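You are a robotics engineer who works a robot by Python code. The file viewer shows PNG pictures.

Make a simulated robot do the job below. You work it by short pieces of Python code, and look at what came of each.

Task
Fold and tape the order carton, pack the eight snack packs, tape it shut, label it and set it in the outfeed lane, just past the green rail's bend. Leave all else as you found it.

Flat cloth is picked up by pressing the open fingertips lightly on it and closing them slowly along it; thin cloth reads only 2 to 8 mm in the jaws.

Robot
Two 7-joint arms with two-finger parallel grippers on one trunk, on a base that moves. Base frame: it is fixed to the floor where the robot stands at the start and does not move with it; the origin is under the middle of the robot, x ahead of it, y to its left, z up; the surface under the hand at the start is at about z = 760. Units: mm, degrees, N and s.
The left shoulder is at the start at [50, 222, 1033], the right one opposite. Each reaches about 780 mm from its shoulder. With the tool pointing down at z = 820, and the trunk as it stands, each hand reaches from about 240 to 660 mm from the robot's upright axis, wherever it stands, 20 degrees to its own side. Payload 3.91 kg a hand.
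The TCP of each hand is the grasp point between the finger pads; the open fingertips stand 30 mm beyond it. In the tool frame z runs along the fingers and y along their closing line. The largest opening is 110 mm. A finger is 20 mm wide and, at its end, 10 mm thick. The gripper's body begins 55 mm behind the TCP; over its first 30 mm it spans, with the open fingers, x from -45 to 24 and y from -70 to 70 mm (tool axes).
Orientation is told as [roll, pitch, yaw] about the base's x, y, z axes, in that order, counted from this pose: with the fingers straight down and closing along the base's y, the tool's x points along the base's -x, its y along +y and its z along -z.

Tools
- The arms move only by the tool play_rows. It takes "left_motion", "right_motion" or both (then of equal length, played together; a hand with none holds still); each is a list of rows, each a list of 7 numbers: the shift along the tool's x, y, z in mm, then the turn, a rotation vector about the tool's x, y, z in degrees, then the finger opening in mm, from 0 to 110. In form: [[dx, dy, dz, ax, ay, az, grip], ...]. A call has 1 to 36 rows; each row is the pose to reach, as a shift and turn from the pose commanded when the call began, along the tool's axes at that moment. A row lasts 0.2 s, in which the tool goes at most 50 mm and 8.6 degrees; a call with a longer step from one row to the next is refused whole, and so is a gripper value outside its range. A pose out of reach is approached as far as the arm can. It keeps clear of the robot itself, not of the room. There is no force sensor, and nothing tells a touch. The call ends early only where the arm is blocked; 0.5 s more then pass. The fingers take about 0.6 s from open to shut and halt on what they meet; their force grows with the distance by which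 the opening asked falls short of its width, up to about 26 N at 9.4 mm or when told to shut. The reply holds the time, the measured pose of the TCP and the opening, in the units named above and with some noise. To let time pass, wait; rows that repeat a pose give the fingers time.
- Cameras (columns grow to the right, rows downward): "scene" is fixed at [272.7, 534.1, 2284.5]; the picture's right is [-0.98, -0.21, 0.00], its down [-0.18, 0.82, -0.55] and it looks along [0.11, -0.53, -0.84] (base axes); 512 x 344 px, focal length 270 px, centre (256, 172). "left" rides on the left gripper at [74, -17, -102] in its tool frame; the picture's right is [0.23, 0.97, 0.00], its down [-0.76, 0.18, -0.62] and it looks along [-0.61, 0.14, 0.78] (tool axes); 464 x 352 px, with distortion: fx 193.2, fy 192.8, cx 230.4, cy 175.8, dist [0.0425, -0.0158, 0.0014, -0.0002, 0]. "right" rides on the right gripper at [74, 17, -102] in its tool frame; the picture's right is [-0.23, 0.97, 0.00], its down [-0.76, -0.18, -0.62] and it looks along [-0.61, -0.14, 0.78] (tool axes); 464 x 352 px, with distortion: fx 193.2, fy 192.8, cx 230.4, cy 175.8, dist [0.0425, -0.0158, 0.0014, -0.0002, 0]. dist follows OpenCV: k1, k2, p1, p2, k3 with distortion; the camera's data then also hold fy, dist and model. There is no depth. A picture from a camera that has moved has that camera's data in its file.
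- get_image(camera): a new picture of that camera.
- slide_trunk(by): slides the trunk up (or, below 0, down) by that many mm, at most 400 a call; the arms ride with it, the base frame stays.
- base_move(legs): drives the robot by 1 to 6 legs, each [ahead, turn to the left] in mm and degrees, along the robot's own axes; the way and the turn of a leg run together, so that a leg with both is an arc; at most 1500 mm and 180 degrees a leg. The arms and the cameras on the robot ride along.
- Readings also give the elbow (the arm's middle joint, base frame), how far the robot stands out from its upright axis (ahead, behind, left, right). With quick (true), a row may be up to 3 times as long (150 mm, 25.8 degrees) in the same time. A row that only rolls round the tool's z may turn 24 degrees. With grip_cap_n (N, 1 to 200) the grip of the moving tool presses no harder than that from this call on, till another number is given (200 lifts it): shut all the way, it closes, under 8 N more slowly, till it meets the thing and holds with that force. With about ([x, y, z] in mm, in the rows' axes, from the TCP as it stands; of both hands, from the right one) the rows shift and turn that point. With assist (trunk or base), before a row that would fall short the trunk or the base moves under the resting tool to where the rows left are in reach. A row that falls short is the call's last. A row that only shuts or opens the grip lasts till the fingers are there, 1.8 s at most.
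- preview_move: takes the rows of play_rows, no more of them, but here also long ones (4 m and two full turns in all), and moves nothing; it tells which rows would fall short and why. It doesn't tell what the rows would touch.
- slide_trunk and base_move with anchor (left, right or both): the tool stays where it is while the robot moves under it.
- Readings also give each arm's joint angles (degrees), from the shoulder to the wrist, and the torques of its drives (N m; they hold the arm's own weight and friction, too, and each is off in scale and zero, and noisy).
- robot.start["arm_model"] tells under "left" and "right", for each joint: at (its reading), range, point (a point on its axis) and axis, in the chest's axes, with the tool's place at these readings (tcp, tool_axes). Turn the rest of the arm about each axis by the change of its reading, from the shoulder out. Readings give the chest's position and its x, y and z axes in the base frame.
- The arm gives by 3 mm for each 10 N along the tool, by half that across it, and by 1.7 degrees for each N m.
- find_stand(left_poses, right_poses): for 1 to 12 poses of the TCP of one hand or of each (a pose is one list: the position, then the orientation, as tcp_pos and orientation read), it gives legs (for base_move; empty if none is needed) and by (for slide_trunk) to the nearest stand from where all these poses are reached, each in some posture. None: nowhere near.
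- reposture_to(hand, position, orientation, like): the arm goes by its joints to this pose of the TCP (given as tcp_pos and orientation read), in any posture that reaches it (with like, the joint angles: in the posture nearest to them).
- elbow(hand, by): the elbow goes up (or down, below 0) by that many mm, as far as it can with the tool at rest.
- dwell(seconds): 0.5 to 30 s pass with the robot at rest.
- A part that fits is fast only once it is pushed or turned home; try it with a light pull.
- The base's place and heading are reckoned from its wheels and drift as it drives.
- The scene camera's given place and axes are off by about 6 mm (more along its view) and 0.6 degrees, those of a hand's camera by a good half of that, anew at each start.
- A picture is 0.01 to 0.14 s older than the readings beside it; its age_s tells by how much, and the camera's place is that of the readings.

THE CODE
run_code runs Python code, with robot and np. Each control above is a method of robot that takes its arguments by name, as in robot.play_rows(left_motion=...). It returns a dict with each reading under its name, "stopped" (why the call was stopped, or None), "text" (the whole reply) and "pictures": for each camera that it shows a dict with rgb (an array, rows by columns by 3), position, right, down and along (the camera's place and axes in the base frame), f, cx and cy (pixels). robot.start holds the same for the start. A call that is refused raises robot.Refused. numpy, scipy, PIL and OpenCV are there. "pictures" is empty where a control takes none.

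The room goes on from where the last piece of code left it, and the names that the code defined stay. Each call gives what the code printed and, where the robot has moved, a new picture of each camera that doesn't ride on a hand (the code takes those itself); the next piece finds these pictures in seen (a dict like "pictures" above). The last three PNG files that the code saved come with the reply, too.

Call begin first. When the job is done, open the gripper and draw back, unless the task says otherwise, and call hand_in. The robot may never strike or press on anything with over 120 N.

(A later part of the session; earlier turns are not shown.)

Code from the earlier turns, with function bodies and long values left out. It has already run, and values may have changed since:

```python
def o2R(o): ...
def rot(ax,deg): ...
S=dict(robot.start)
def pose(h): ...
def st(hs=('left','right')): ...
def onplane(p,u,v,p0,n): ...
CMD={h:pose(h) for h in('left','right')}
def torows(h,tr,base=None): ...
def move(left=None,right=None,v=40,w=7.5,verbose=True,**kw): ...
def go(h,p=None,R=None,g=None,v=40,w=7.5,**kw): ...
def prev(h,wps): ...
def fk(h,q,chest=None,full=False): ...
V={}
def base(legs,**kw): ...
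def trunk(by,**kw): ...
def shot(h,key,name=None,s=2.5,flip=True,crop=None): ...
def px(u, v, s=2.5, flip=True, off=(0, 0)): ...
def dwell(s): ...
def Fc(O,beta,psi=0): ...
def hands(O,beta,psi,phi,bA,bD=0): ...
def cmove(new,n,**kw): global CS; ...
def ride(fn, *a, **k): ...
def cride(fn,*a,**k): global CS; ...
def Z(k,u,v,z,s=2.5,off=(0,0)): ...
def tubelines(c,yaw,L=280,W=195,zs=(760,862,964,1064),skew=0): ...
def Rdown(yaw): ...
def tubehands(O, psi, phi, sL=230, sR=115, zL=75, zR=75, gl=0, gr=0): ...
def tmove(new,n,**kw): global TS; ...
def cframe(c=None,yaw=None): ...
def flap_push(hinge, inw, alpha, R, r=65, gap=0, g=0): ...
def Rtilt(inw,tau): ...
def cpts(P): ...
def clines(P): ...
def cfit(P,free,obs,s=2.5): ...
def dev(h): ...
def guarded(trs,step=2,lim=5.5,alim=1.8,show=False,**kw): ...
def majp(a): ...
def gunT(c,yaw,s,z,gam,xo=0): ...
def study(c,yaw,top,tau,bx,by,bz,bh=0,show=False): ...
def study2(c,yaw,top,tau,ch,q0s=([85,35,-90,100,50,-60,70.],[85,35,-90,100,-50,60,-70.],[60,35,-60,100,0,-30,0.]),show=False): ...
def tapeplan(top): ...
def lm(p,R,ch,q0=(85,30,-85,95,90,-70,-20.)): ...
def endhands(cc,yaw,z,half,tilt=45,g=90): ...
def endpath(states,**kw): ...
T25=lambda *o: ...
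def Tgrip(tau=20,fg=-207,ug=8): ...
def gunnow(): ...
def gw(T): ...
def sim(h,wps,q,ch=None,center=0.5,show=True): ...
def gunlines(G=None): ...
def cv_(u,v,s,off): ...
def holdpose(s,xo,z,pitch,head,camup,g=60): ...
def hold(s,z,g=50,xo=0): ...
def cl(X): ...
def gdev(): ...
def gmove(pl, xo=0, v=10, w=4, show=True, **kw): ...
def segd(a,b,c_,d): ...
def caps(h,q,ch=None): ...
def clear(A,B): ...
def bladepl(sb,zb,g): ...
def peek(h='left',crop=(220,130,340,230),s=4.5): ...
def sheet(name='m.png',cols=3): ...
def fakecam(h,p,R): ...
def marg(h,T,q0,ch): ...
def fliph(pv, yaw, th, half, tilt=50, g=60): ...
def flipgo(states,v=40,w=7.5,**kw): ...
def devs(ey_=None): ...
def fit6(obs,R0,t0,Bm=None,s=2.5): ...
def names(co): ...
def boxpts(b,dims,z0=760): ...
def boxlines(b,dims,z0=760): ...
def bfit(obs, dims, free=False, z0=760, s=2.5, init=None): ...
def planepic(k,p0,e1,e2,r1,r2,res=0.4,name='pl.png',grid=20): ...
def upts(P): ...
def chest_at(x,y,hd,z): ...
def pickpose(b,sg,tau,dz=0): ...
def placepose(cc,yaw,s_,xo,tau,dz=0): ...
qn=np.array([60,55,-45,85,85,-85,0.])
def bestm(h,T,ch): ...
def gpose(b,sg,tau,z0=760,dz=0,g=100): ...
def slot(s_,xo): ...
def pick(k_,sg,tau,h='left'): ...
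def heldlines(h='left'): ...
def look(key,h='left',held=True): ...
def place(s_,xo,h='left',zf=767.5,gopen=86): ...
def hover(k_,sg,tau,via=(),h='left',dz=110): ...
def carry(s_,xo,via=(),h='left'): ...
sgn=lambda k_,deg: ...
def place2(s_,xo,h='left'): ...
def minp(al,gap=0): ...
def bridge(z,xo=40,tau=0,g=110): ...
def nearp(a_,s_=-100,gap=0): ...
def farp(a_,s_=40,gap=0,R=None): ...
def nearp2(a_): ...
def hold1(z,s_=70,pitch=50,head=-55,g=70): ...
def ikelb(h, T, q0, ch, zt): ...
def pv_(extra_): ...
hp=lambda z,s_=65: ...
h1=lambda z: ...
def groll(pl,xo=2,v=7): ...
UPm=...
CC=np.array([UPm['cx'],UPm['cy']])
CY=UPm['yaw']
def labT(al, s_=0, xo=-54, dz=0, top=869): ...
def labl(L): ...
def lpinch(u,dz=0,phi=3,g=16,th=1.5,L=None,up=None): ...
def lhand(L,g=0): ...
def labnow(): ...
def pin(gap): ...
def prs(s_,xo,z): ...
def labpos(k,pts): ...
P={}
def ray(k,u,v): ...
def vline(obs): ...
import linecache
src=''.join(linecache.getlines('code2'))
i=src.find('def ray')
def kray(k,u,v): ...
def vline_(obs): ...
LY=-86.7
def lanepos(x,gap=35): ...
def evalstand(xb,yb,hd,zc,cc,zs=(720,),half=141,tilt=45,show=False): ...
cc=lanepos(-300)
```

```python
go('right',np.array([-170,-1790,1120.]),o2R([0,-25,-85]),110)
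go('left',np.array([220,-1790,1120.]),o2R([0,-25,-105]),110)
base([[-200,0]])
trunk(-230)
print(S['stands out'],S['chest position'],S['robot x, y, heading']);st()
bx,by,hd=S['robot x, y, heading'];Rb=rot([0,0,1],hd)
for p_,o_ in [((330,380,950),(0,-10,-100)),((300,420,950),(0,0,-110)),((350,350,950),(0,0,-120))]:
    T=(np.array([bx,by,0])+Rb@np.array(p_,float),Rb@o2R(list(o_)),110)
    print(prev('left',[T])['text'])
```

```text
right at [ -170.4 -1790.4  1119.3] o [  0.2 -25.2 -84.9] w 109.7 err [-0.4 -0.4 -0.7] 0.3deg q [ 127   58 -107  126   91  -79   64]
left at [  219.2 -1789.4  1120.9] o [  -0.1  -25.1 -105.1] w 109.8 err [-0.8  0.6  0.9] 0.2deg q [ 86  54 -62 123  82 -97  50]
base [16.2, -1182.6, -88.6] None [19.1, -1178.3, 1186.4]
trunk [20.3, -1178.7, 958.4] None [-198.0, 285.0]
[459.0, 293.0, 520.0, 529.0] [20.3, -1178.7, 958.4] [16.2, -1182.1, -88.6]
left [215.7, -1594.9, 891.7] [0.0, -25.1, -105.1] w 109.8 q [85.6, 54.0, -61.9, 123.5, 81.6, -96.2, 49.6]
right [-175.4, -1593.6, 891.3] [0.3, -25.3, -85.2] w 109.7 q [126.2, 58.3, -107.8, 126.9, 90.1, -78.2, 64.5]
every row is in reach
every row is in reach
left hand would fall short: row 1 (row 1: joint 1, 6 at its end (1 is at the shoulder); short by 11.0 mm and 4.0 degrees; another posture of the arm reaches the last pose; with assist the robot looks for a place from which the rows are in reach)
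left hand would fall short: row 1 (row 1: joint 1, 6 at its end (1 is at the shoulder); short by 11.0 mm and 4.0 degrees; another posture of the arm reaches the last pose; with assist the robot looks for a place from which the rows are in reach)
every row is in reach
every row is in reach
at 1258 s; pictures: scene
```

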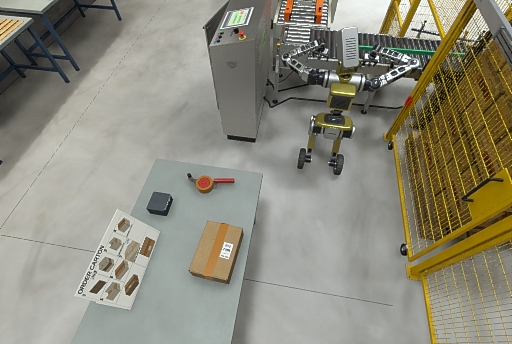

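```python
T=(np.array([bx,by,0])+Rb@np.array([350,350,900.]),Rb@o2R([0,0,-120]),110)
print(prev('left',[T])['text'])
go('left',*T)
shot('left','b1',s=2.5)
T=(np.array([bx,by,0])+Rb@np.array([400,200,850.]),Rb@o2R([0,0,-135]),110)
print(prev('left',[T])['text'])
```

```text
every row is in reach
every row is in reach
left at [  372.7 -1521.8   900.9] o [ -0.2   0.  151.4] w 109.8 err [-1.9  1.6  0.9] 0.2deg q [  85   74  -58  114  101 -115  -78]
every row is in reach
every row is in reach
at 1262 s; pictures: scene, b1.png
```

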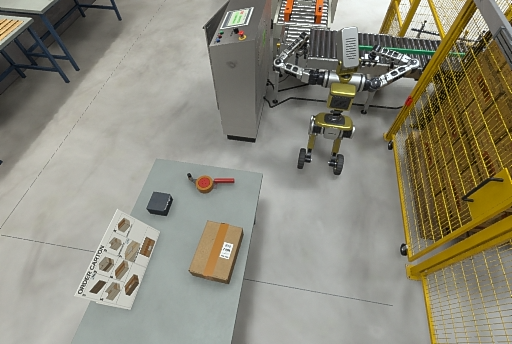

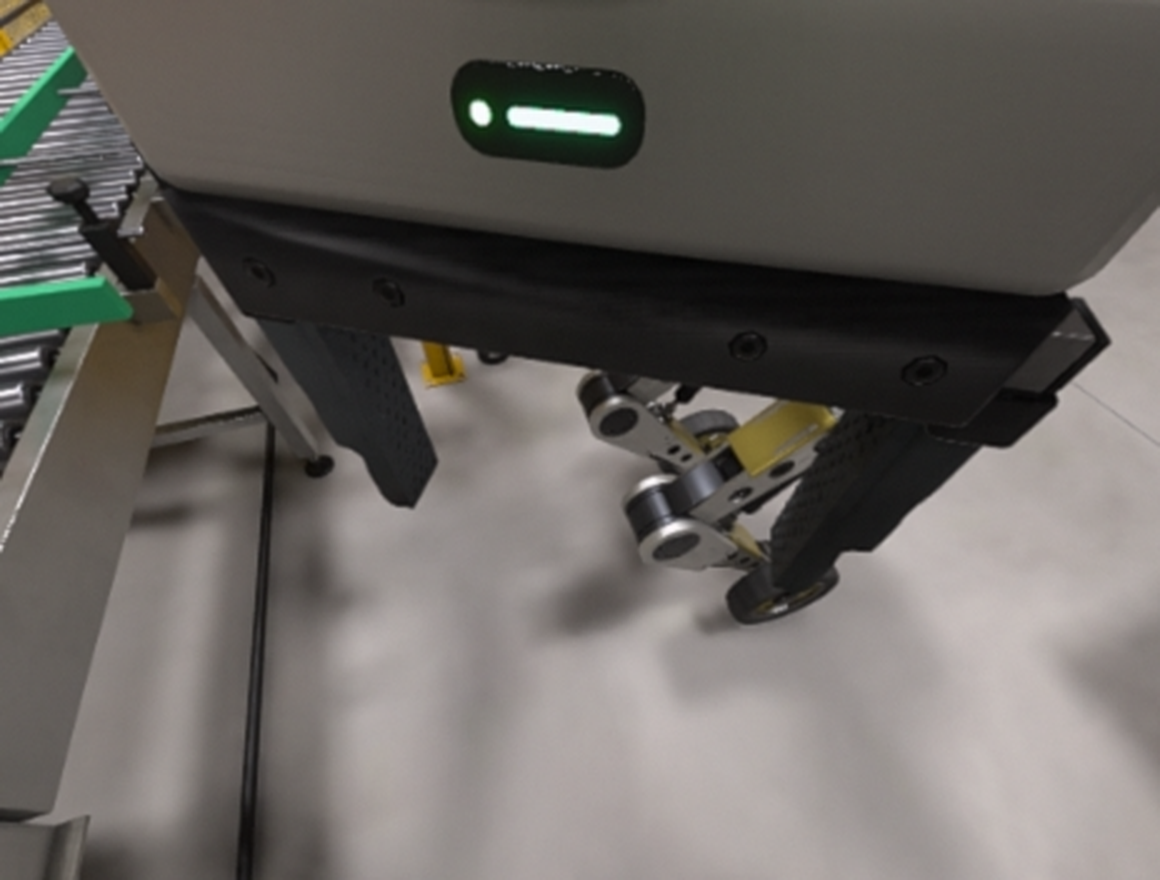

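```python
for p_,o_ in [((330,330,800),(0,-35,-115)),((330,300,780),(0,-45,-110)),((360,300,800),(0,-35,-105))]:
    T=(np.array([bx,by,0])+Rb@np.array(p_,float),Rb@o2R(list(o_)),110)
    t_=robot.preview_move(left_motion=torows('left',[T]))['text'];print(t_)
    if 'every row' in t_: break
go('left',*T)
shot('left','b2',s=2.5)
```

```text
every row is in reach
left at [  352.4 -1502.3   799.6] o [ -0.2 -35.  156.6] w 109.8 err [-1.8  1.6 -0.4] 0.2deg q [ 65  82 -64 106 122 -93 -91]
at 1264 s; pictures: scene, b2.png
```

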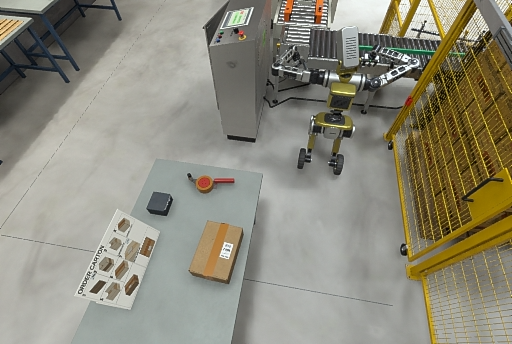

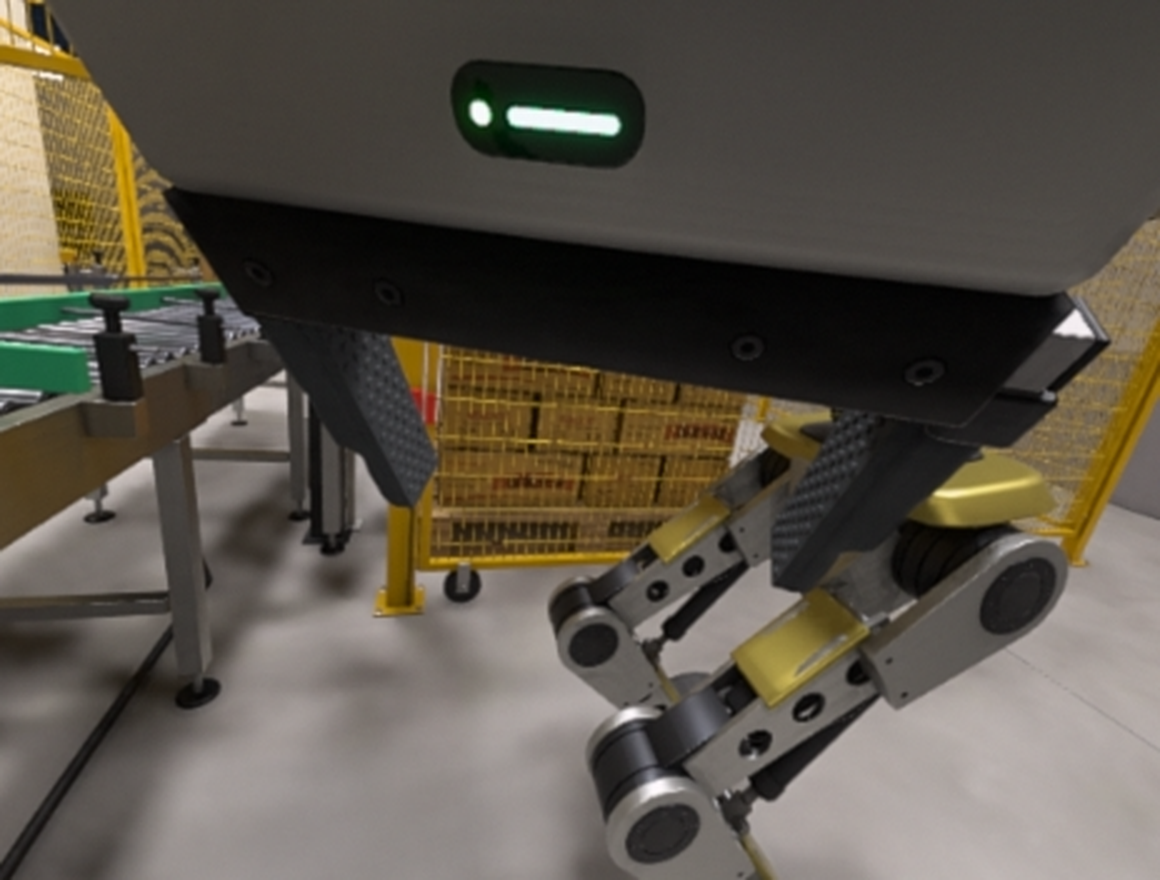

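```python
def rel(p): return (Rb.T@(p-np.array([bx,by,0]))).round()
print('knee',rel(T25(('b1',675,547),('b2',661,835))))
def onlat(k,u,v,lat): return rel(onplane(V[k],*px(u,v,2.5,True),np.array([bx,by,0])+Rb@np.array([0,lat,0]),Rb[:,1]))
for n,u,v,lat in [('hip',1017,597,190),('knee front',592,760,130),('cover low',745,660,100),('cover hi',815,592,100),('pelvis front',915,515,150),('knee top',660,712,130)]:
    print(n,onlat('b2',u,v,lat))
print('frame bottom',onplane(V['b2'],*px(100,480,2.5,True),np.array([0,-1955,0]),[-0.057,1,0]), onplane(V['b2'],*px(5,540,2.5,True),np.array([0,-1955,0]),[-0.057,1,0]))
print('leg foot',Z('b2',197,697,0),'cable',Z('b2',10,865,5),Z('b2',170,635,5),'post foot',Z('b2',398,607,0),'wheel',Z('b2',462,598,0))
```

```text
[  182.5 -1340.2   382.6] [0.5, 0.5]
knee [162. 162. 383.]
hip [-99. 190. 646.]
knee front [227. 130. 441.]
cover low [ 68. 100. 512.]
cover hi [ 10. 100. 590.]
pelvis front [-14. 150. 700.]
knee top [169. 130. 488.]
frame bottom [ -208.8 -1966.9   537.7] [  -62.5 -1958.6   536.1]
leg foot [ -412.2 -1995.2     0. ] cable [ -125.5 -2088.2     5. ] [ -588.  -2123.9     5. ] post foot [ -671.1 -1670.      0. ] wheel [ -703.5 -1509.7     0. ]
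at 1264 s; pictures: none, as the robot has not moved
```

```python
go('left',np.array([bx,by,0])+Rb@np.array([400,230,900.]),Rb@o2R([0,-15,-30]),110)
cc=lanepos(-295);print(cc)
for xb in (-100,-140,-180):
  for hd in (-78,-84,-90):
    for zc in (930,):
        print(xb,hd,zc,evalstand(xb,-1715,hd,zc,cc,zs=(720,850)))
```

```text
left at [  254.3 -1576.9   899.4] o [   0.   -14.9 -118.4] w 109.8 err [-1.6 -0.5 -0.6] 0.2deg q [ 88  60 -64 118  94 -99  28]
[ -295.  -2267.8]
-100 -78 930 [[(19, -40, [150, -2002, 833]), (11, -644, [-520, -2007, 856])], [(18, -40, [148, -2017, 902]), (3, -644, [-525, -2016, 923])]]
-100 -84 930 [[(29, -40, [171, -2018, 818]), (9, -644, [-504, -2012, 862])], [(28, -40, [167, -2037, 887]), (3, -644, [-510, -2017, 937])]]
-100 -90 930 [[(39, -40, [187, -2033, 808]), (8, -643, [-464, -2028, 896])], [(34, -40, [181, -2055, 875]), (3, -643, [-472, -2023, 964])]]
-140 -78 930 [[(25, -40, [139, -1996, 828]), (16, -644, [-564, -1999, 847])], [(24, -40, [137, -2013, 896]), (5, -644, [-562, -2017, 898])]]
-140 -84 930 [[(35, -40, [158, -2010, 815]), (14, -644, [-550, -2001, 847])], [(32, -40, [155, -2031, 882]), (4, -644, [-550, -2016, 906])]]
-140 -90 930 [[(42, -40, [174, -2023, 806]), (12, -644, [-529, -2005, 859])], [(32, -40, [169, -2047, 871]), (3, -644, [-530, -2015, 923])]]
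-180 -78 930 [[(30, -40, [123, -1990, 825]), (21, -654, [-602, -1998, 840])], [(28, -40, [122, -2007, 893]), (8, -650, [-598, -2019, 886])]]
-180 -84 930 [[(38, -40, [143, -2001, 813]), (18, -644, [-589, -1998, 837])], [(29, -40, [140, -2023, 879]), (8, -644, [-588, -2016, 895])]]
-180 -90 930 [[(40, -40, [158, -2013, 805]), (16, -644, [-571, -1999, 845])], [(30, -40, [154, -2038, 869]), (7, -644, [-571, -2013, 906])]]
at 1267 s; pictures: scene
```

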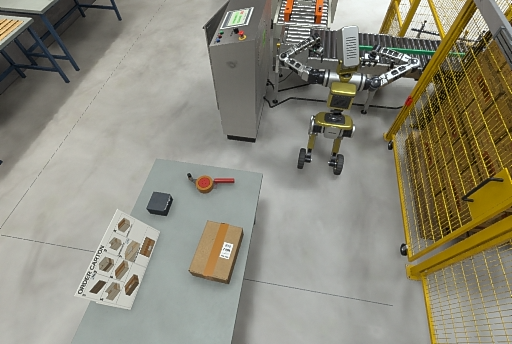

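```python
LM={k:P[k].copy() for k in P}
trunk(125)
st()
x_,y_,h_=S['robot x, y, heading']
d_=(6.6-y_)/-np.sin(np.radians(h_))
base([[-d_,0],[0,0-h_]])
x_,y_,h_=S['robot x, y, heading']
st()
```

```text
trunk [20.0, -1178.4, 1085.5] None [-329.0, 154.0]
left [254.5, -1575.7, 1024.5] [-0.1, -14.9, -118.5] w 109.8 q [89.4, 59.8, -64.1, 118.1, 94.8, -99.4, 28.5]
right [-175.3, -1592.3, 1014.3] [0.3, -25.3, -85.2] w 109.7 q [124.7, 58.6, -107.2, 127.3, 89.0, -78.2, 64.9]
base [-2.9, 9.6, -2.3] None [2.1, 11.4, 1085.9]
left [416.6, 220.2, 1024.0] [-0.1, -15.0, -32.4] w 109.8 q [89.4, 59.9, -64.0, 117.9, 94.8, -99.3, 28.3]
right [404.0, -210.9, 1015.7] [0.1, -25.2, 1.2] w 109.7 q [124.7, 58.6, -107.0, 127.2, 89.2, -78.4, 64.7]
at 1279 s; pictures: scene
```

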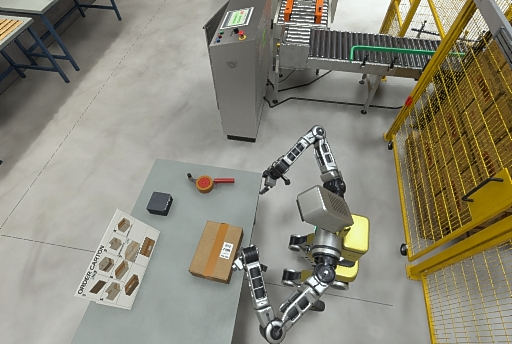

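```python
base([[0,62],[160,0],[0,-61]])
st()
l_,r_=endhands(CC,CY,985,195,28,100)
move(left=[l_],right=[r_])
look('e1','left',held=False);look('e2','right',held=False)
print(S['left_elbow'],S['right_elbow'],S['stands out'])
```

```text
base [82.9, 143.8, -0.7] None [83.7, 148.4, 1087.8]
left [491.1, 366.9, 1025.0] [-0.1, -15.0, -30.8] w 109.8 q [89.3, 59.8, -63.9, 117.9, 94.8, -99.4, 28.3]
right [490.4, -61.7, 1015.1] [0.2, -25.3, 2.7] w 109.7 q [124.6, 58.7, -106.8, 127.2, 89.2, -78.5, 64.7]
left at [ 577.4  368.2 1004. ] o [ -0.1 -28.  -91.6] w 100.4 err [ 0.3  0.1 -1.9] 0.1deg q [ 80  50 -59  84 105 -97 -54]
right at [ 563.3  -67.8 1007. ] o [  0.  -27.9  88.2] w 99.7 err [-0.9 -1.2  1.1] 0.1deg q [105  53 -96  89 122 -80 -54]
[343.4, 582.4, 1065.2] [316.1, -302.5, 1140.4] [557.0, 293.0, 509.0, 513.0]
at 1289 s; pictures: scene, e1.png, e2.png
```

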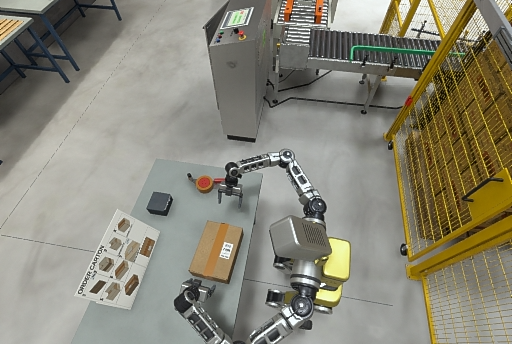

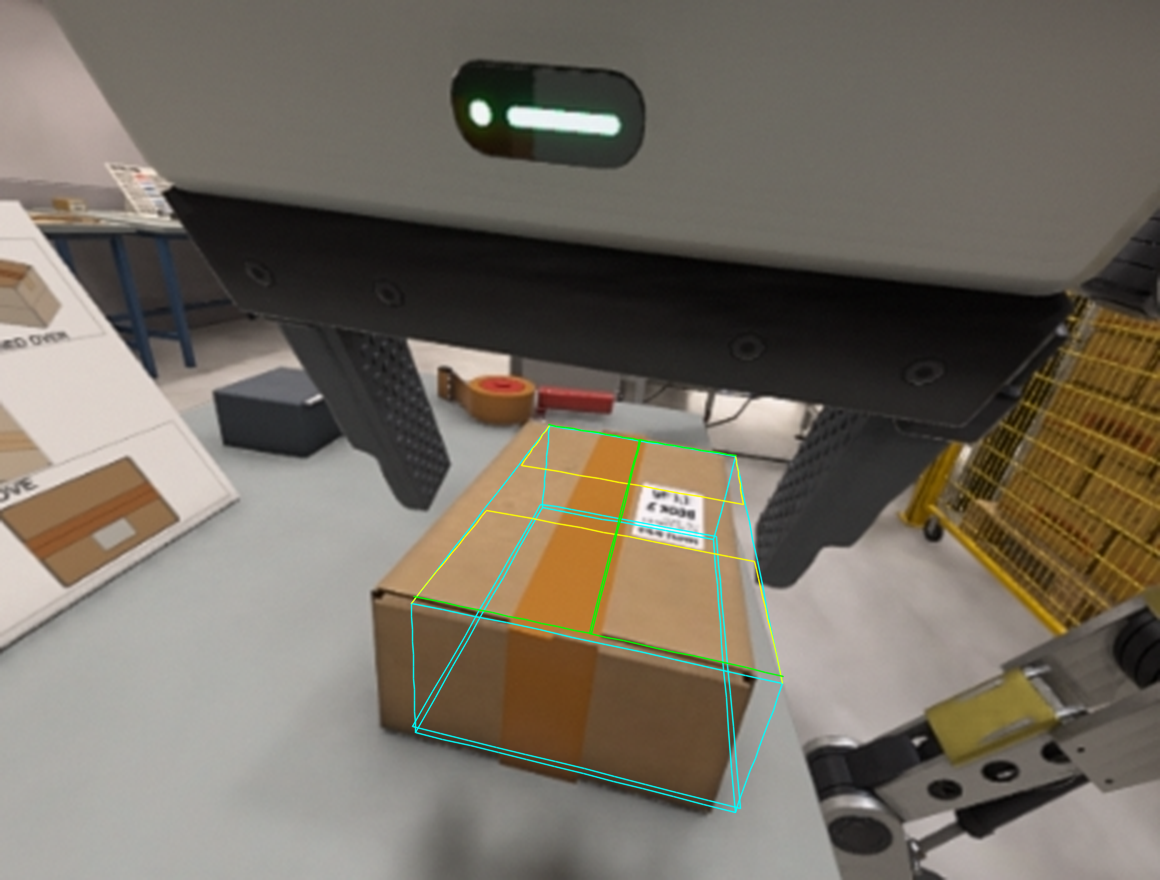

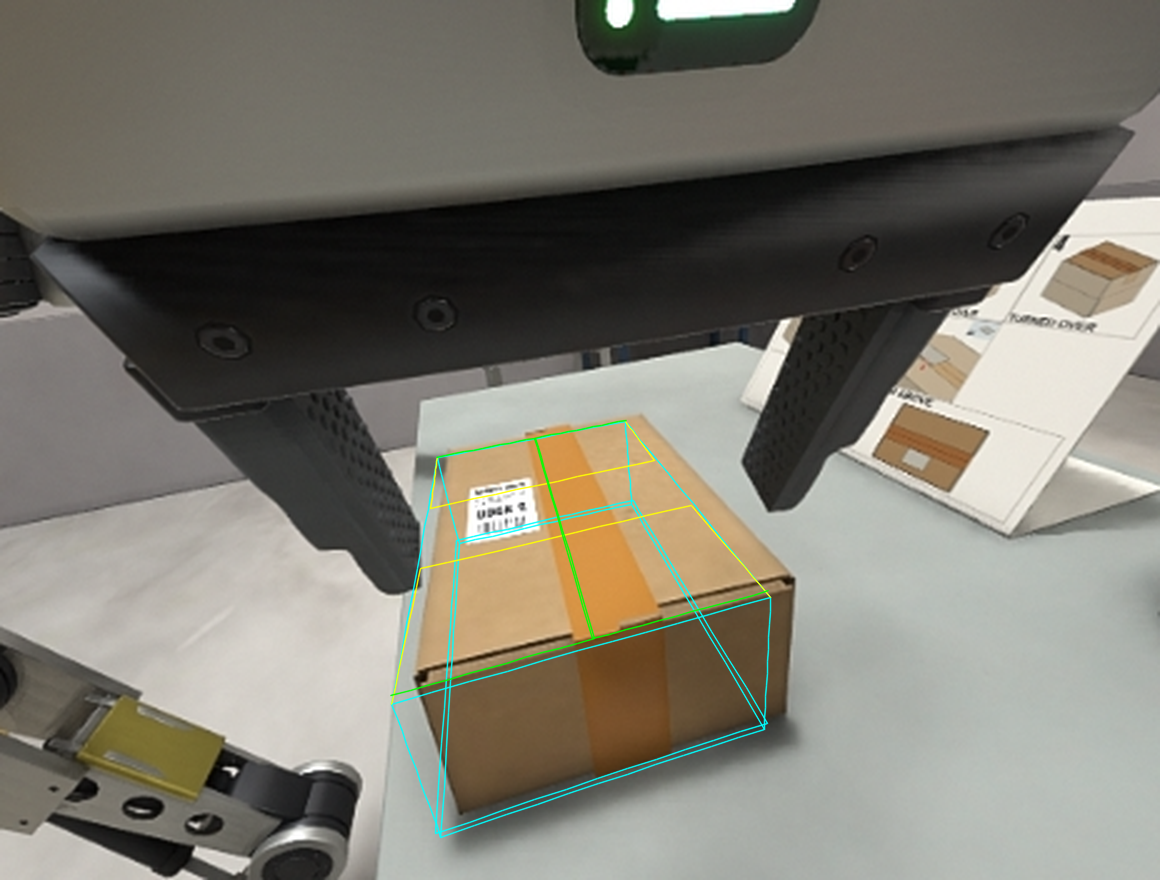

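```python
print(UPm)
obs=[('e1','mh_fl',373,598),('e1','low_fl',382,727),('e1','mh_nl',752,684),('e1','low_nl',710,810),('e2','mh_nr',417,684),('e2','low_nr',461,812),('e2','mh_fr',794,586),('e2','low_fr',786,712)]
res=cfit(UPm,['cx','cy','yaw'],obs);print(res)
```

```text
{'cx': np.float64(570.6349479447196), 'cy': np.float64(150.73361305014302), 'yaw': np.float64(-1.703991366358277), 'skew': np.float64(2.3034975166970395), 'L': 283, 'W': 202, 'F': 100, 'H': 100, 'z0': 760, 'zc': 864.5, 'al': 90, 'ar': 90, 'af': 90, 'an': 90}
{'cx': 586.3, 'cy': 155.4, 'yaw': -2.5} res [2.7 0.9 2.8 0.3 2.9 0.3 2.6 0.9]
{'cx': np.float64(586.3483617385033), 'cy': np.float64(155.4009445450875), 'yaw': np.float64(-2.4582658176587757), 'skew': np.float64(2.3034975166970395), 'L': 283, 'W': 202, 'F': 100, 'H': 100, 'z0': 760, 'zc': 864.5, 'al': 90, 'ar': 90, 'af': 90, 'an': 90}
at 1289 s; pictures: none, as the robot has not moved
```

```python
UPm=res;CC=np.array([UPm['cx'],UPm['cy']]);CY=float(UPm['yaw'])
c,ex,ey=cframe(CC,CY)
trunk(-50)
endpath([(CC,CY,900,185,42,90),(CC,CY,828,160,45,90)])
endpath([(CC,CY,828,147,45,90)],v=8);print(devs())
endpath([(CC,CY,828,143,45,90)],v=3);print(devs())
endpath([(CC,CY,828,139.5,45,90)],v=3);print(devs())
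look('e1','left',held=False);look('e2','right',held=False)
```

```text
trunk [82.4, 148.8, 1039.4] None [-279.0, 204.0]
left at [594.  342.8 840.2] o [  0.1 -45.  -92.8] w 90.4 err [-0.4 -0.  -1.2] 0.3deg q [ 61  48 -56  78 111 -80 -70]
right at [580.6 -33.  841.1] o [ -0.3 -45.2  87.7] w 89.8 err [ 2.3 -1.  -0.3] 0.3deg q [ 85  52 -95  85 130 -59 -71]
left at [593.1 328.2 841.1] o [  0.1 -44.8 -92.7] w 90.3 err [-0.7 -1.6 -0.3] 0.3deg q [ 62  47 -57  79 110 -79 -68]
right at [578.4 -19.1 841.7] o [ -0.2 -45.2  88. ] w 89.8 err [-0.5 -0.1  0.3] 0.4deg q [ 85  51 -95  86 130 -58 -69]
{'left': (-1.6, [-0.7, -1.6, -0.3], [0.2, -0.1, -0.2]), 'right': (-0.1, [-0.5, -0.1, 0.3], [0.2, -0.1, 0.3])}
left at [593.8 327.1 839.6] o [  0.2 -44.7 -92.2] w 90.4 err [ 0.1  1.3 -1.8] 0.5deg q [ 61  47 -57  80 110 -79 -67]
right at [579.4 -17.5 840.1] o [ -0.1 -44.9  88. ] w 89.9 err [ 0.4 -2.5 -1.3] 0.4deg q [ 85  51 -95  86 129 -58 -69]
{'left': (1.3, [0.1, 1.3, -1.8], [0.3, -0.2, 0.4]), 'right': (-2.5, [0.4, -2.5, -1.3], [-0.1, -0.1, 0.4])}
left at [594.3 326.5 841.5] o [  0.1 -44.5 -91.5] w 91.0 err [0.8 4.2 0.1] 1.1deg q [ 61  47 -57  80 109 -78 -66]
right at [578.6 -16.6 841.1] o [ -0.1 -44.8  88.5] w 90.3 err [-0.6 -5.1 -0.3] 0.9deg q [ 85  51 -95  86 129 -59 -69]
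{'left': (4.2, [0.8, 4.2, 0.1], [0.5, -0.1, 1.0]), 'right': (-5.1, [-0.6, -5.1, -0.3], [-0.2, -0.1, 0.9])}
at 1294 s; pictures: scene, e1.png, e2.png
```

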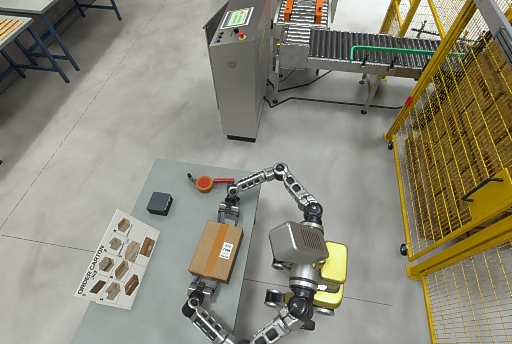

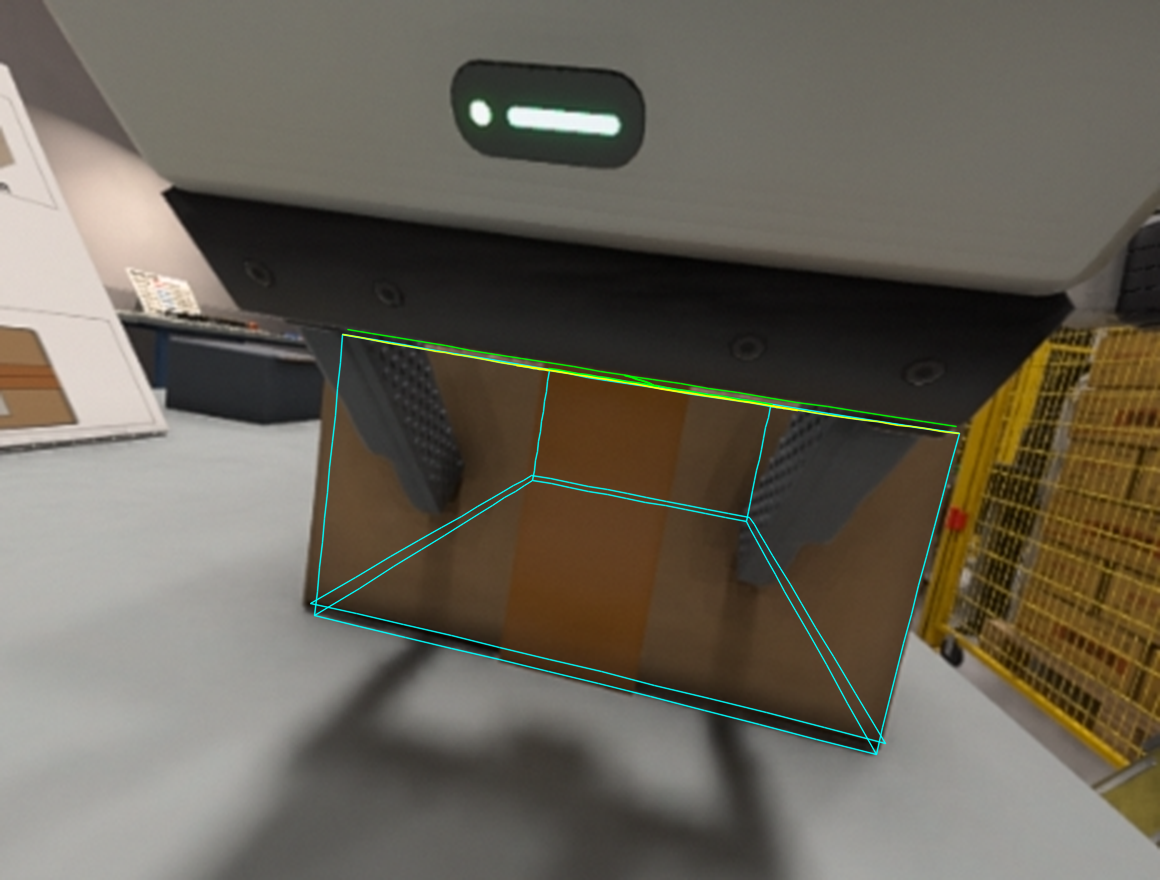

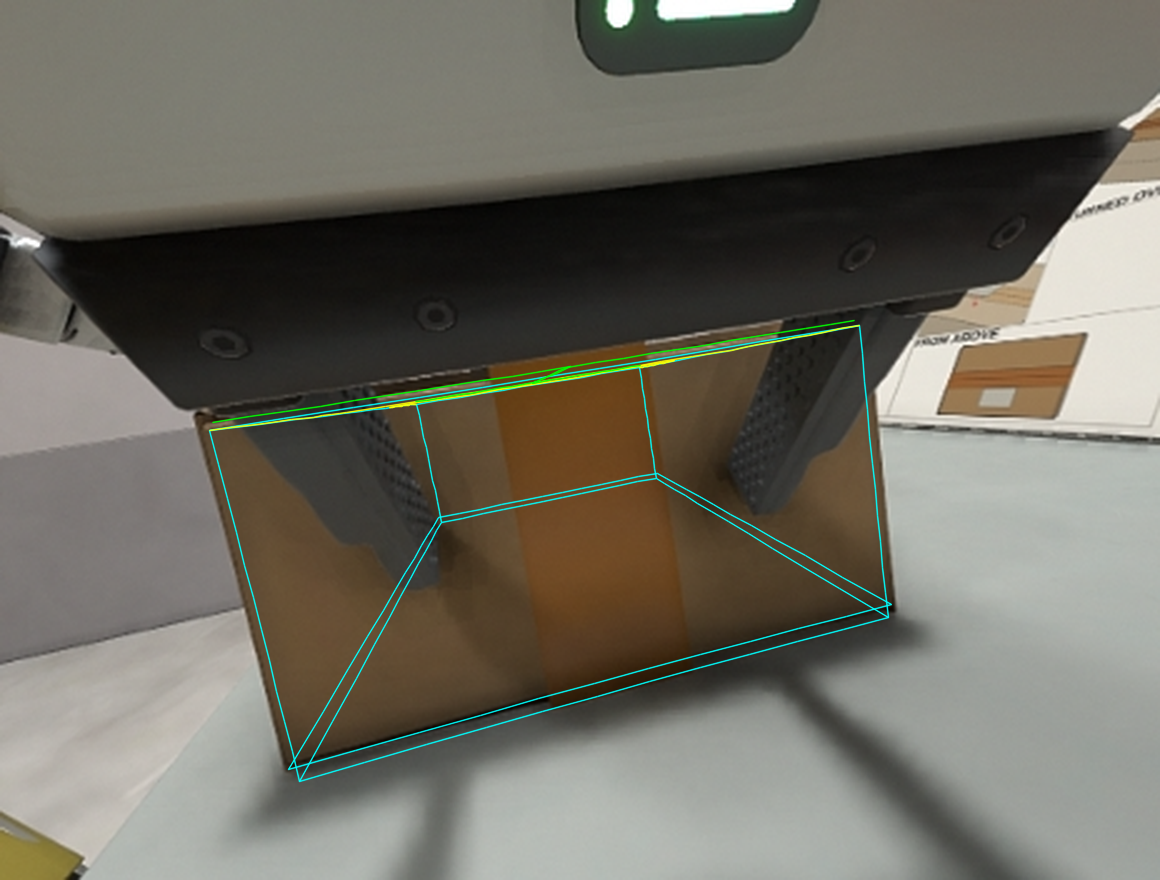

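```python
HF=138.5
endpath([(CC,CY,828,HF,45,90)],v=3,verbose=False)
endpath([(CC,CY,845,HF,45,90)],v=8,verbose=False);print(devs())
def gapnow():
    pl,Rl=pose('left');pr,Rr_=pose('right');return np.linalg.norm((pl+Rl@np.array([-10,0,29]))-(pr+Rr_@np.array([-10,0,29]))).round(1)
print(gapnow())
print(ride(trunk,15)[1:]);print(devs(),gapnow())
print(ride(base,[[-30,0]])[1:]);print(devs(),gapnow())
dwell(1.0);print(devs(),gapnow())
shot('left','e1');shot('right','e2');None
```

```text
{'left': (4.2, [0.8, 4.2, -3.3], [0.8, -0.0, 0.1]), 'right': (-6.8, [0.5, -6.8, -2.1], [-0.6, 0.0, 0.1])}
288.3
trunk [82.4, 147.2, 1051.2] None [-294.0, 189.0]
(array([-0.3,  0.3, 14.9]), np.float64(-0.005733650158801142))
{'left': (4.9, [-0.3, 4.9, -1.9], [1.0, -0.0, 0.1]), 'right': (-7.4, [1.6, -7.5, -3.6], [-0.7, 0.1, 0.0])} 289.7
base [53.1, 149.8, -0.8] None [52.9, 148.5, 1050.8]
(array([-29.6,   1.4,   0.4]), np.float64(0.01145814973828794))
{'left': (4.7, [0.0, 4.7, -2.5], [1.0, -0.1, 0.1]), 'right': (-7.3, [1.3, -7.3, -3.0], [-0.7, 0.0, -0.0])} 289.4
{'left': (4.6, [0.0, 4.6, -2.5], [1.0, -0.1, 0.1]), 'right': (-7.4, [1.3, -7.4, -3.2], [-0.7, 0.0, -0.0])} 289.4
at 1298 s; pictures: scene, e1.png, e2.png
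```

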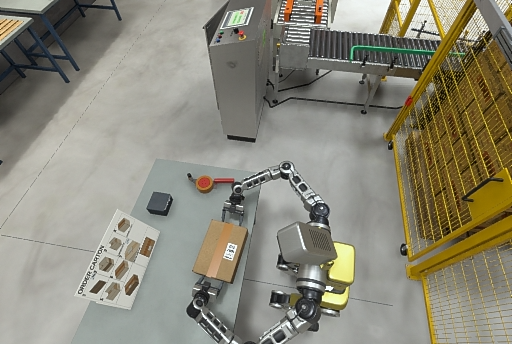

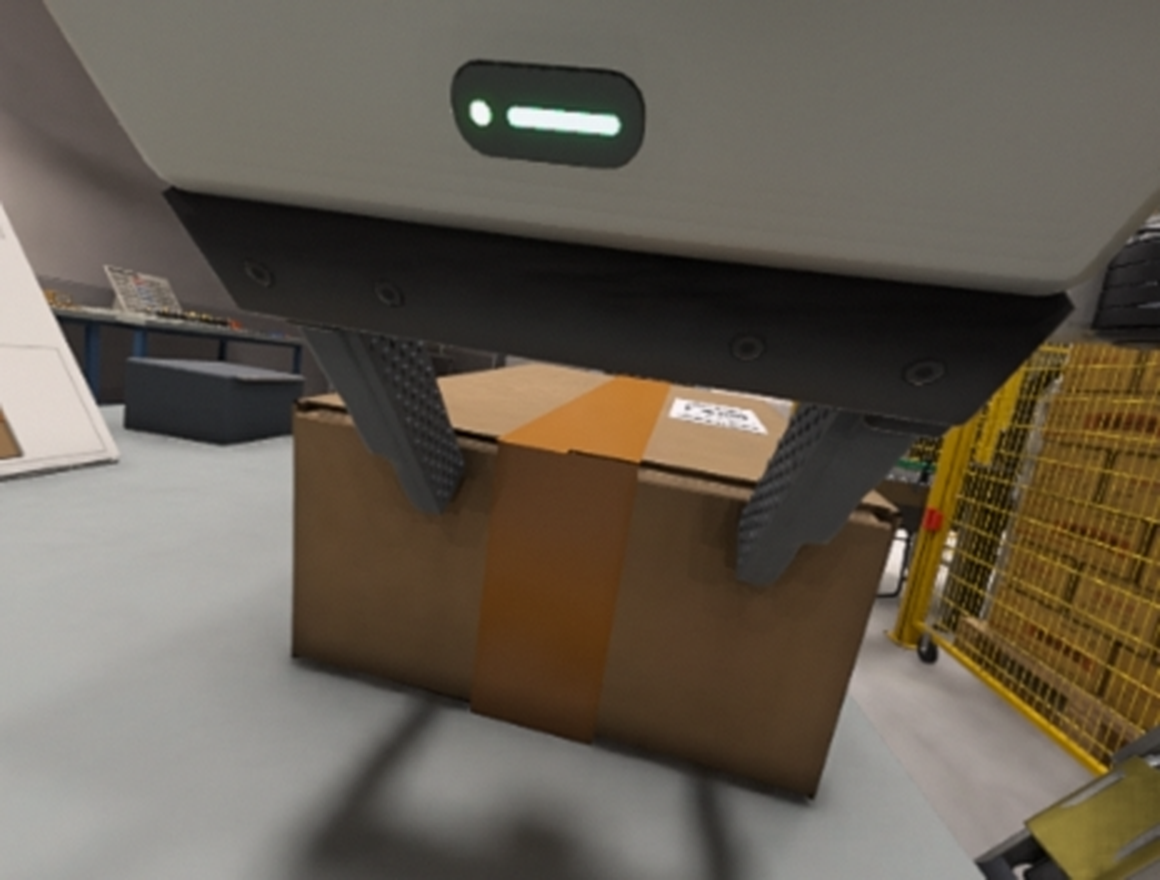

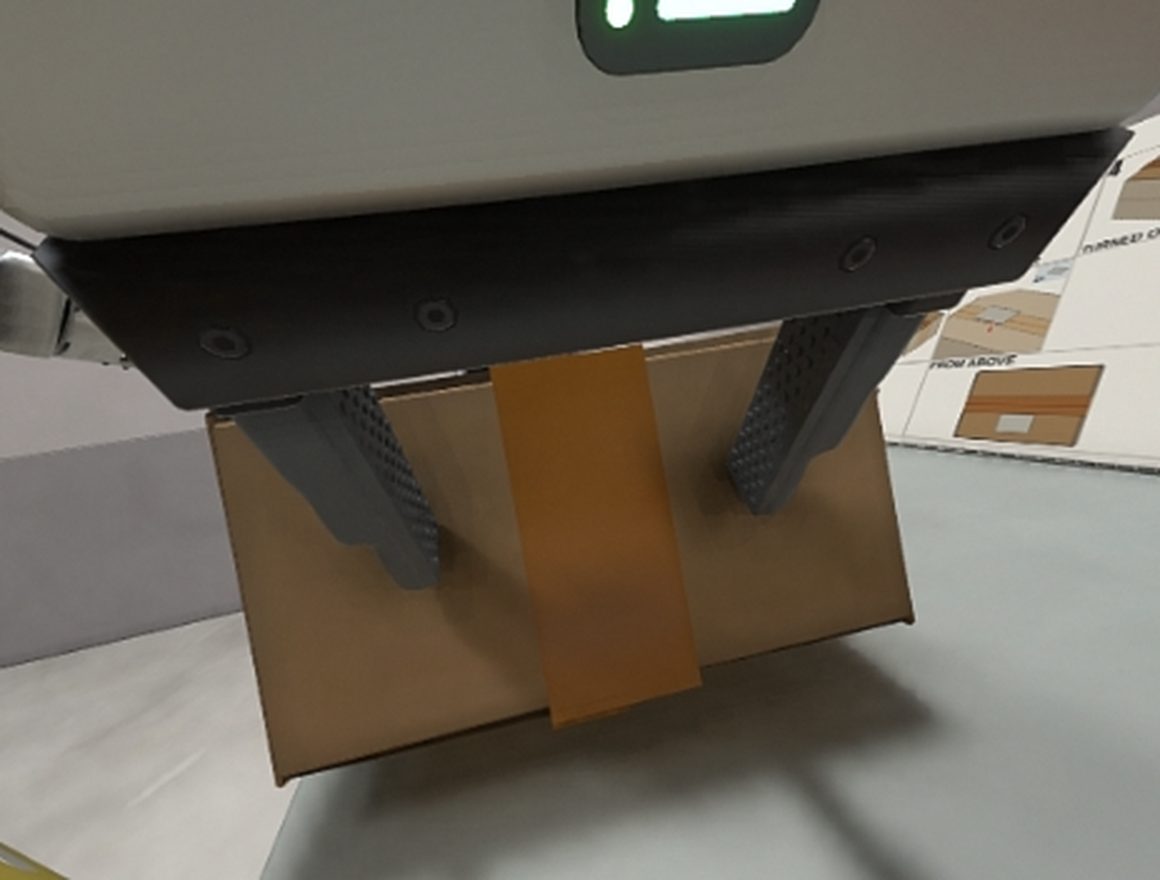

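```python
print('left low corners on table',Z('e1',294,658,760),Z('e1',811,800,760))
o_=cpts(UPm);print(o_['low_fl'],o_['low_nl'])
print(S['left_joint torques'],S['right_joint torques'])
shot('left','e3',s=5,crop=(130,220,330,352));None
import re
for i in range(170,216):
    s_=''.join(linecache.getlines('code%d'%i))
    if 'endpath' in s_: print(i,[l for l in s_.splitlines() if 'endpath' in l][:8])
```

```text
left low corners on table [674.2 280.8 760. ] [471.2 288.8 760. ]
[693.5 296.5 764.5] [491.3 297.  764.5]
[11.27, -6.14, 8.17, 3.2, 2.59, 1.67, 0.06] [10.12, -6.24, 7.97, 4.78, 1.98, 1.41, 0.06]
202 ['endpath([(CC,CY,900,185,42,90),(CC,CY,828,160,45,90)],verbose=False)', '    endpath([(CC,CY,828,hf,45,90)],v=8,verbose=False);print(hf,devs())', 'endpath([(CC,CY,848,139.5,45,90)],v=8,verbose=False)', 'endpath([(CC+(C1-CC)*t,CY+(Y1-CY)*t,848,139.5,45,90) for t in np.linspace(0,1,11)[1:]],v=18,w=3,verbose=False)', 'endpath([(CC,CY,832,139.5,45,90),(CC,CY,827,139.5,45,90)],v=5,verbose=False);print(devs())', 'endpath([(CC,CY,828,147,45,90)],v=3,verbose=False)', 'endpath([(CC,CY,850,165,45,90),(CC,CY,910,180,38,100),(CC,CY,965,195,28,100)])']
at 1298 s; pictures: e3.png
```

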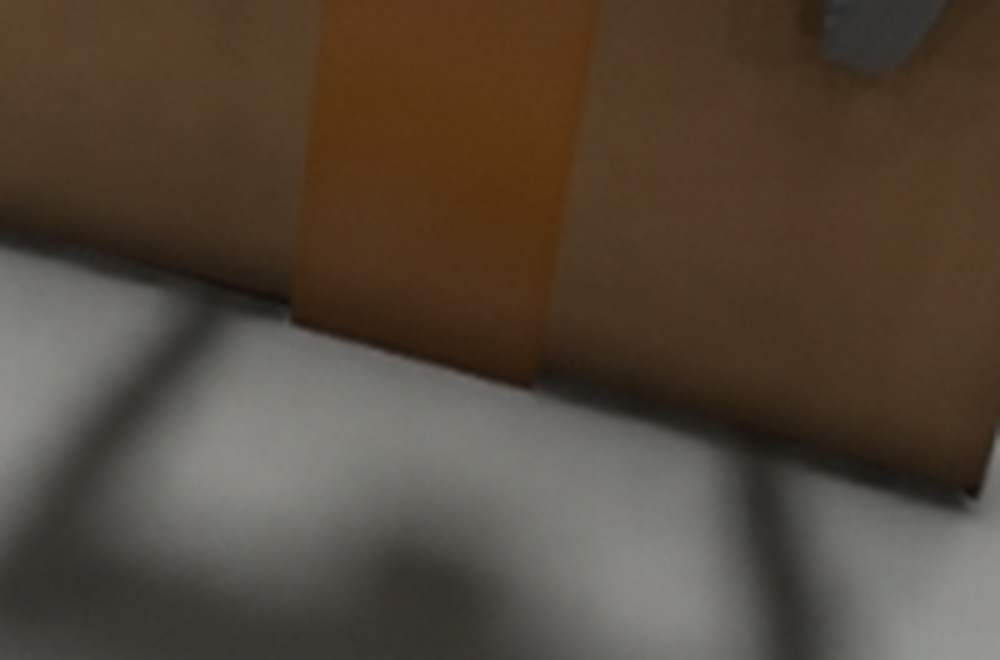

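```python
def tq(n=4):
    o={h:[] for h in CMD}
    for i in range(n):
        dwell(0.5)
        for h in o:o[h].append(S[h+'_joint torques'])
    return {h:np.mean(o[h],0) for h in o}
def force(h,dt):
    p,R,pts,axs=fk(h,S[h+'_joint angles'],None,True);pc=p+R@np.array([-10,0,29])
    J=np.cross(axs,(pc-pts)/1000)
    f=np.linalg.lstsq(J,dt,rcond=None)[0];return f.round(1),(J@f-dt).round(2)
t_lift=tq()
C2=CC+np.array([-29.6,1.4])
endpath([(C2,CY,828,HF,45,90)],v=5,verbose=False);print(devs(),gapnow())
t_down=tq()
endpath([(C2,CY,828,149,45,90)],v=3,verbose=False);print(devs(),gapnow())
t_free=tq()
for h in CMD:
    print(h,'lift',force(h,t_lift[h]-t_free[h]),'down',force(h,t_down[h]-t_free[h]))
shot('left','e1');shot('right','e2');None
```

```text
{'left': (2.5, [-1.3, 2.6, -0.6], [0.5, -0.2, -0.0]), 'right': (-7.3, [-0.5, -7.3, -0.2], [-0.4, -0.2, -0.2])} 287.0
{'left': (-0.9, [-0.2, -0.9, -2.0], [0.1, -0.0, -0.4]), 'right': (-1.3, [-0.8, -1.3, -0.2], [0.2, -0.2, 0.2])} 298.4
left lift (array([  6.2, -18.6,  -2.1]), array([ 0.1,  0.5, -0.3,  0.9, -0.3,  0.9,  0. ])) down (array([  2.9, -12.6,  -3.9]), array([-0.3,  0.3,  0.1,  0.6, -0.1,  0.6,  0. ]))
right lift (array([ 0.5, 14.8,  2. ]), array([-0. , -0.1, -0. , -0.3,  0.4, -0.3, -0.1])) down (array([-0.6, 12.7, -0.2]), array([-0.1, -0.1,  0.1, -0.4,  0.5, -0.4, -0.1]))
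at 1307 s; pictures: scene, e1.png, e2.png
```

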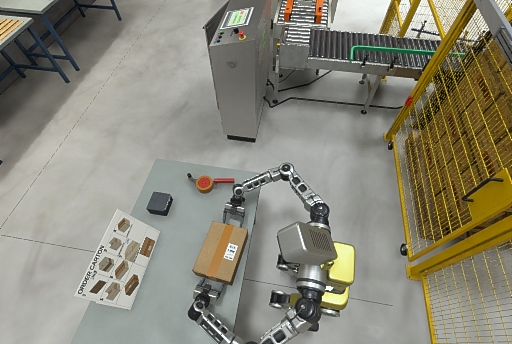

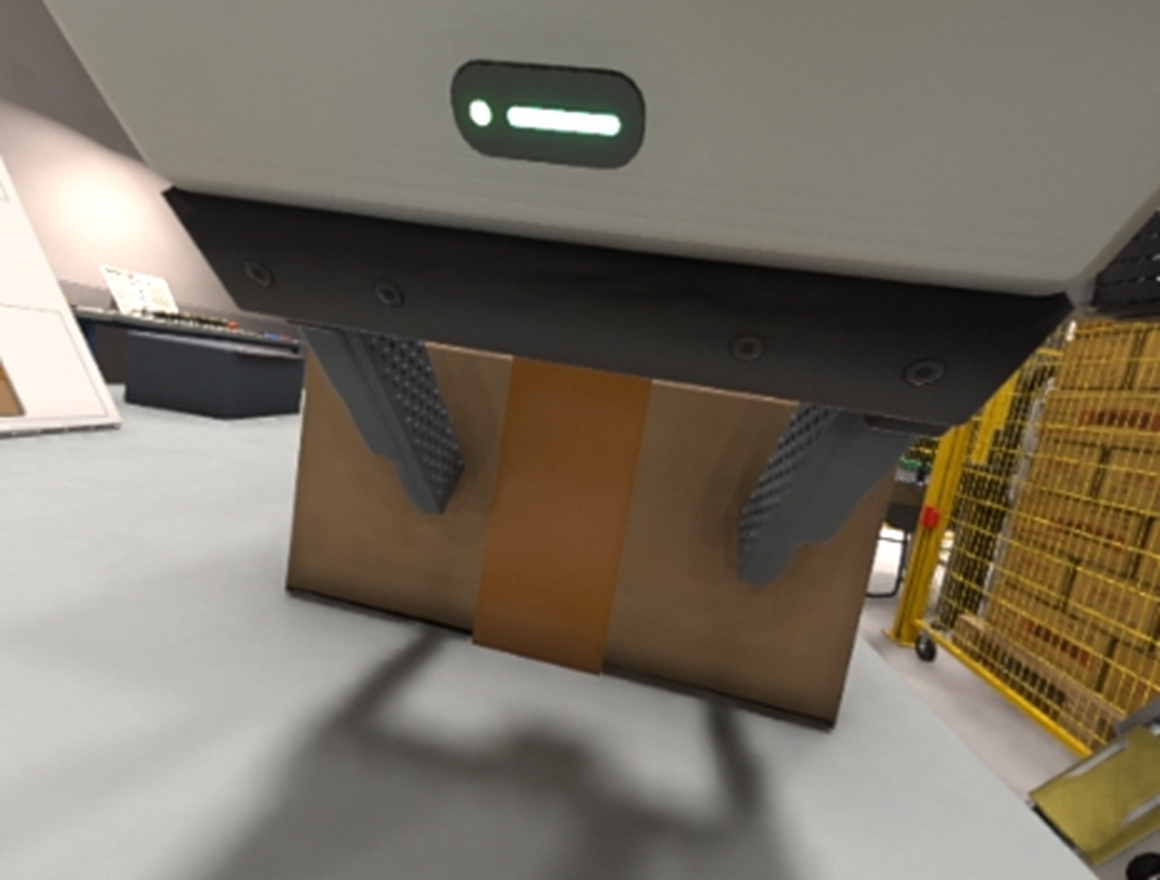

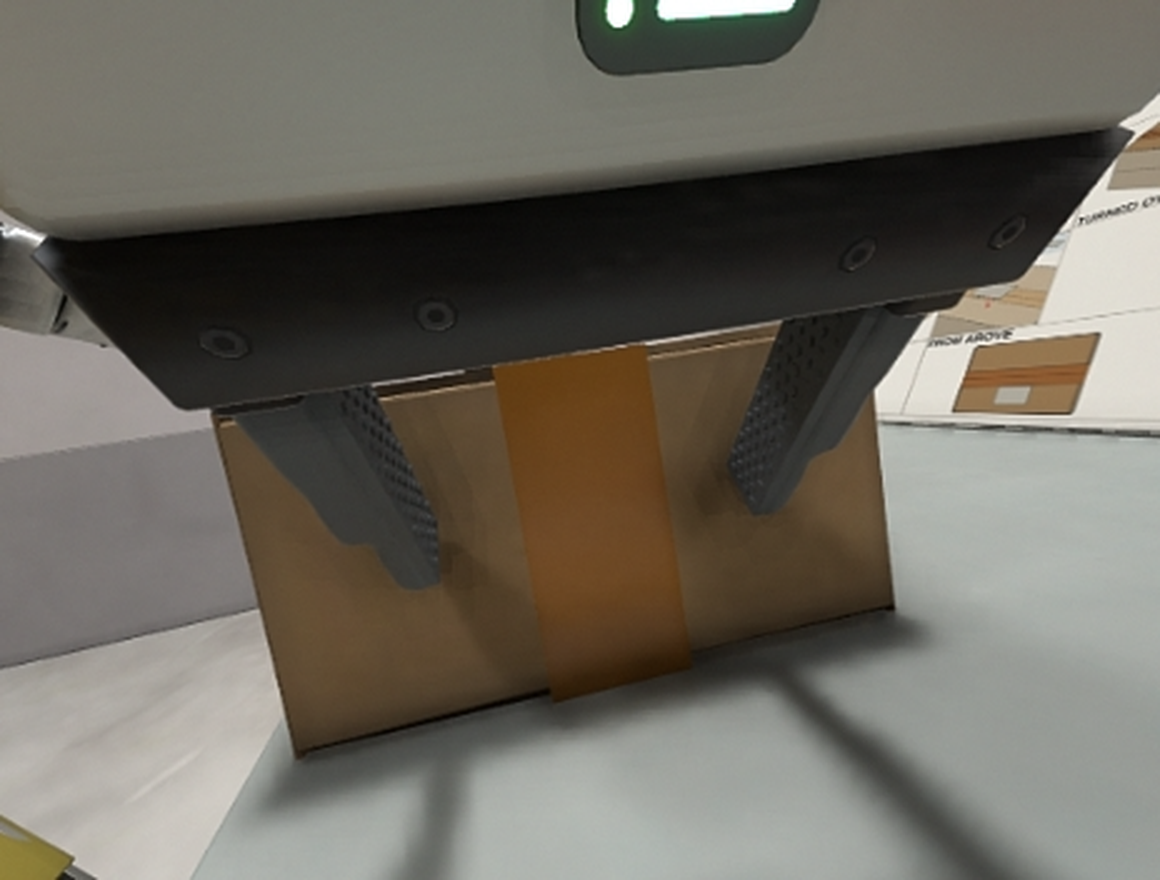

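```python
UPm=cfit(UPm,['cx','cy','yaw'],[('e1','low_fl',287,590),('e1','low_nl',833,728),('e2','low_nr',297,757),('e2','low_fr',895,609),('e2','mh_nr',215,420)])
CC=np.array([UPm['cx'],UPm['cy']]);CY=float(UPm['yaw']);c,ex,ey=cframe(CC,CY)
endpath([(C2,-2.5,828,154,45,90),(CC,CY,820,154,45,90),(CC,CY,820,148,45,90)],v=8,verbose=False);print(devs(),gapnow())
t_free=tq(3)
for hf in (143,139,135,132):
    endpath([(CC,CY,820,hf,45,90)],v=3,verbose=False);t_=tq(2);print(hf,devs(),gapnow(),[force(h,t_[h]-t_free[h])[0] for h in CMD],S['left_width'],S['right_width'])
shot('left','f1');shot('right','f2');None
```

```text
{'cx': 561.8, 'cy': 154.1, 'yaw': -5.0} res [3.7 4.5 2.5 2.2 2.5]
{'left': (-0.4, [-0.4, -0.3, -1.0], [-0.0, -0.1, -0.0]), 'right': (-2.0, [-0.1, -2.0, -0.5], [0.2, -0.2, 0.2])} 297.6
143 {'left': (2.1, [-0.6, 2.2, -1.5], [0.3, -0.1, 0.8]), 'right': (-3.1, [-0.0, -3.1, 0.6], [-0.0, -0.1, 0.4])} 291.3 [array([ 0.1, -7.1, -1. ]), array([ 2.6,  5.2, -1.3])] 90.7 89.7
139 {'left': (5.0, [0.2, 5.0, -0.3], [0.6, -0.2, 1.5]), 'right': (-7.0, [-0.2, -7.0, 0.3], [-0.2, -0.1, 0.9])} 290.2 [array([ -1.2, -13.7,  -1.3]), array([ 4.7, 12.1, -2.6])] 91.0 89.7
135 {'left': (7.0, [-1.1, 7.1, -0.1], [1.0, -0.2, 0.6]), 'right': (-10.7, [-0.4, -10.7, 0.6], [-0.5, 0.1, 0.6])} 288.0 [array([  5.4, -23.7,  -3.7]), array([ 3.8, 19.4, -2.6])] 90.7 89.7
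132 {'left': (10.0, [-0.6, 10.1, -0.4], [1.4, -0.1, 0.6]), 'right': (-13.2, [-0.5, -13.2, -1.4], [-0.9, -0.1, 0.5])} 287.7 [array([  8.2, -32.3,  -4.5]), array([ 0.5, 25.5, -1.1])] 90.7 89.7
at 1317 s; pictures: scene, f1.png, f2.png
```

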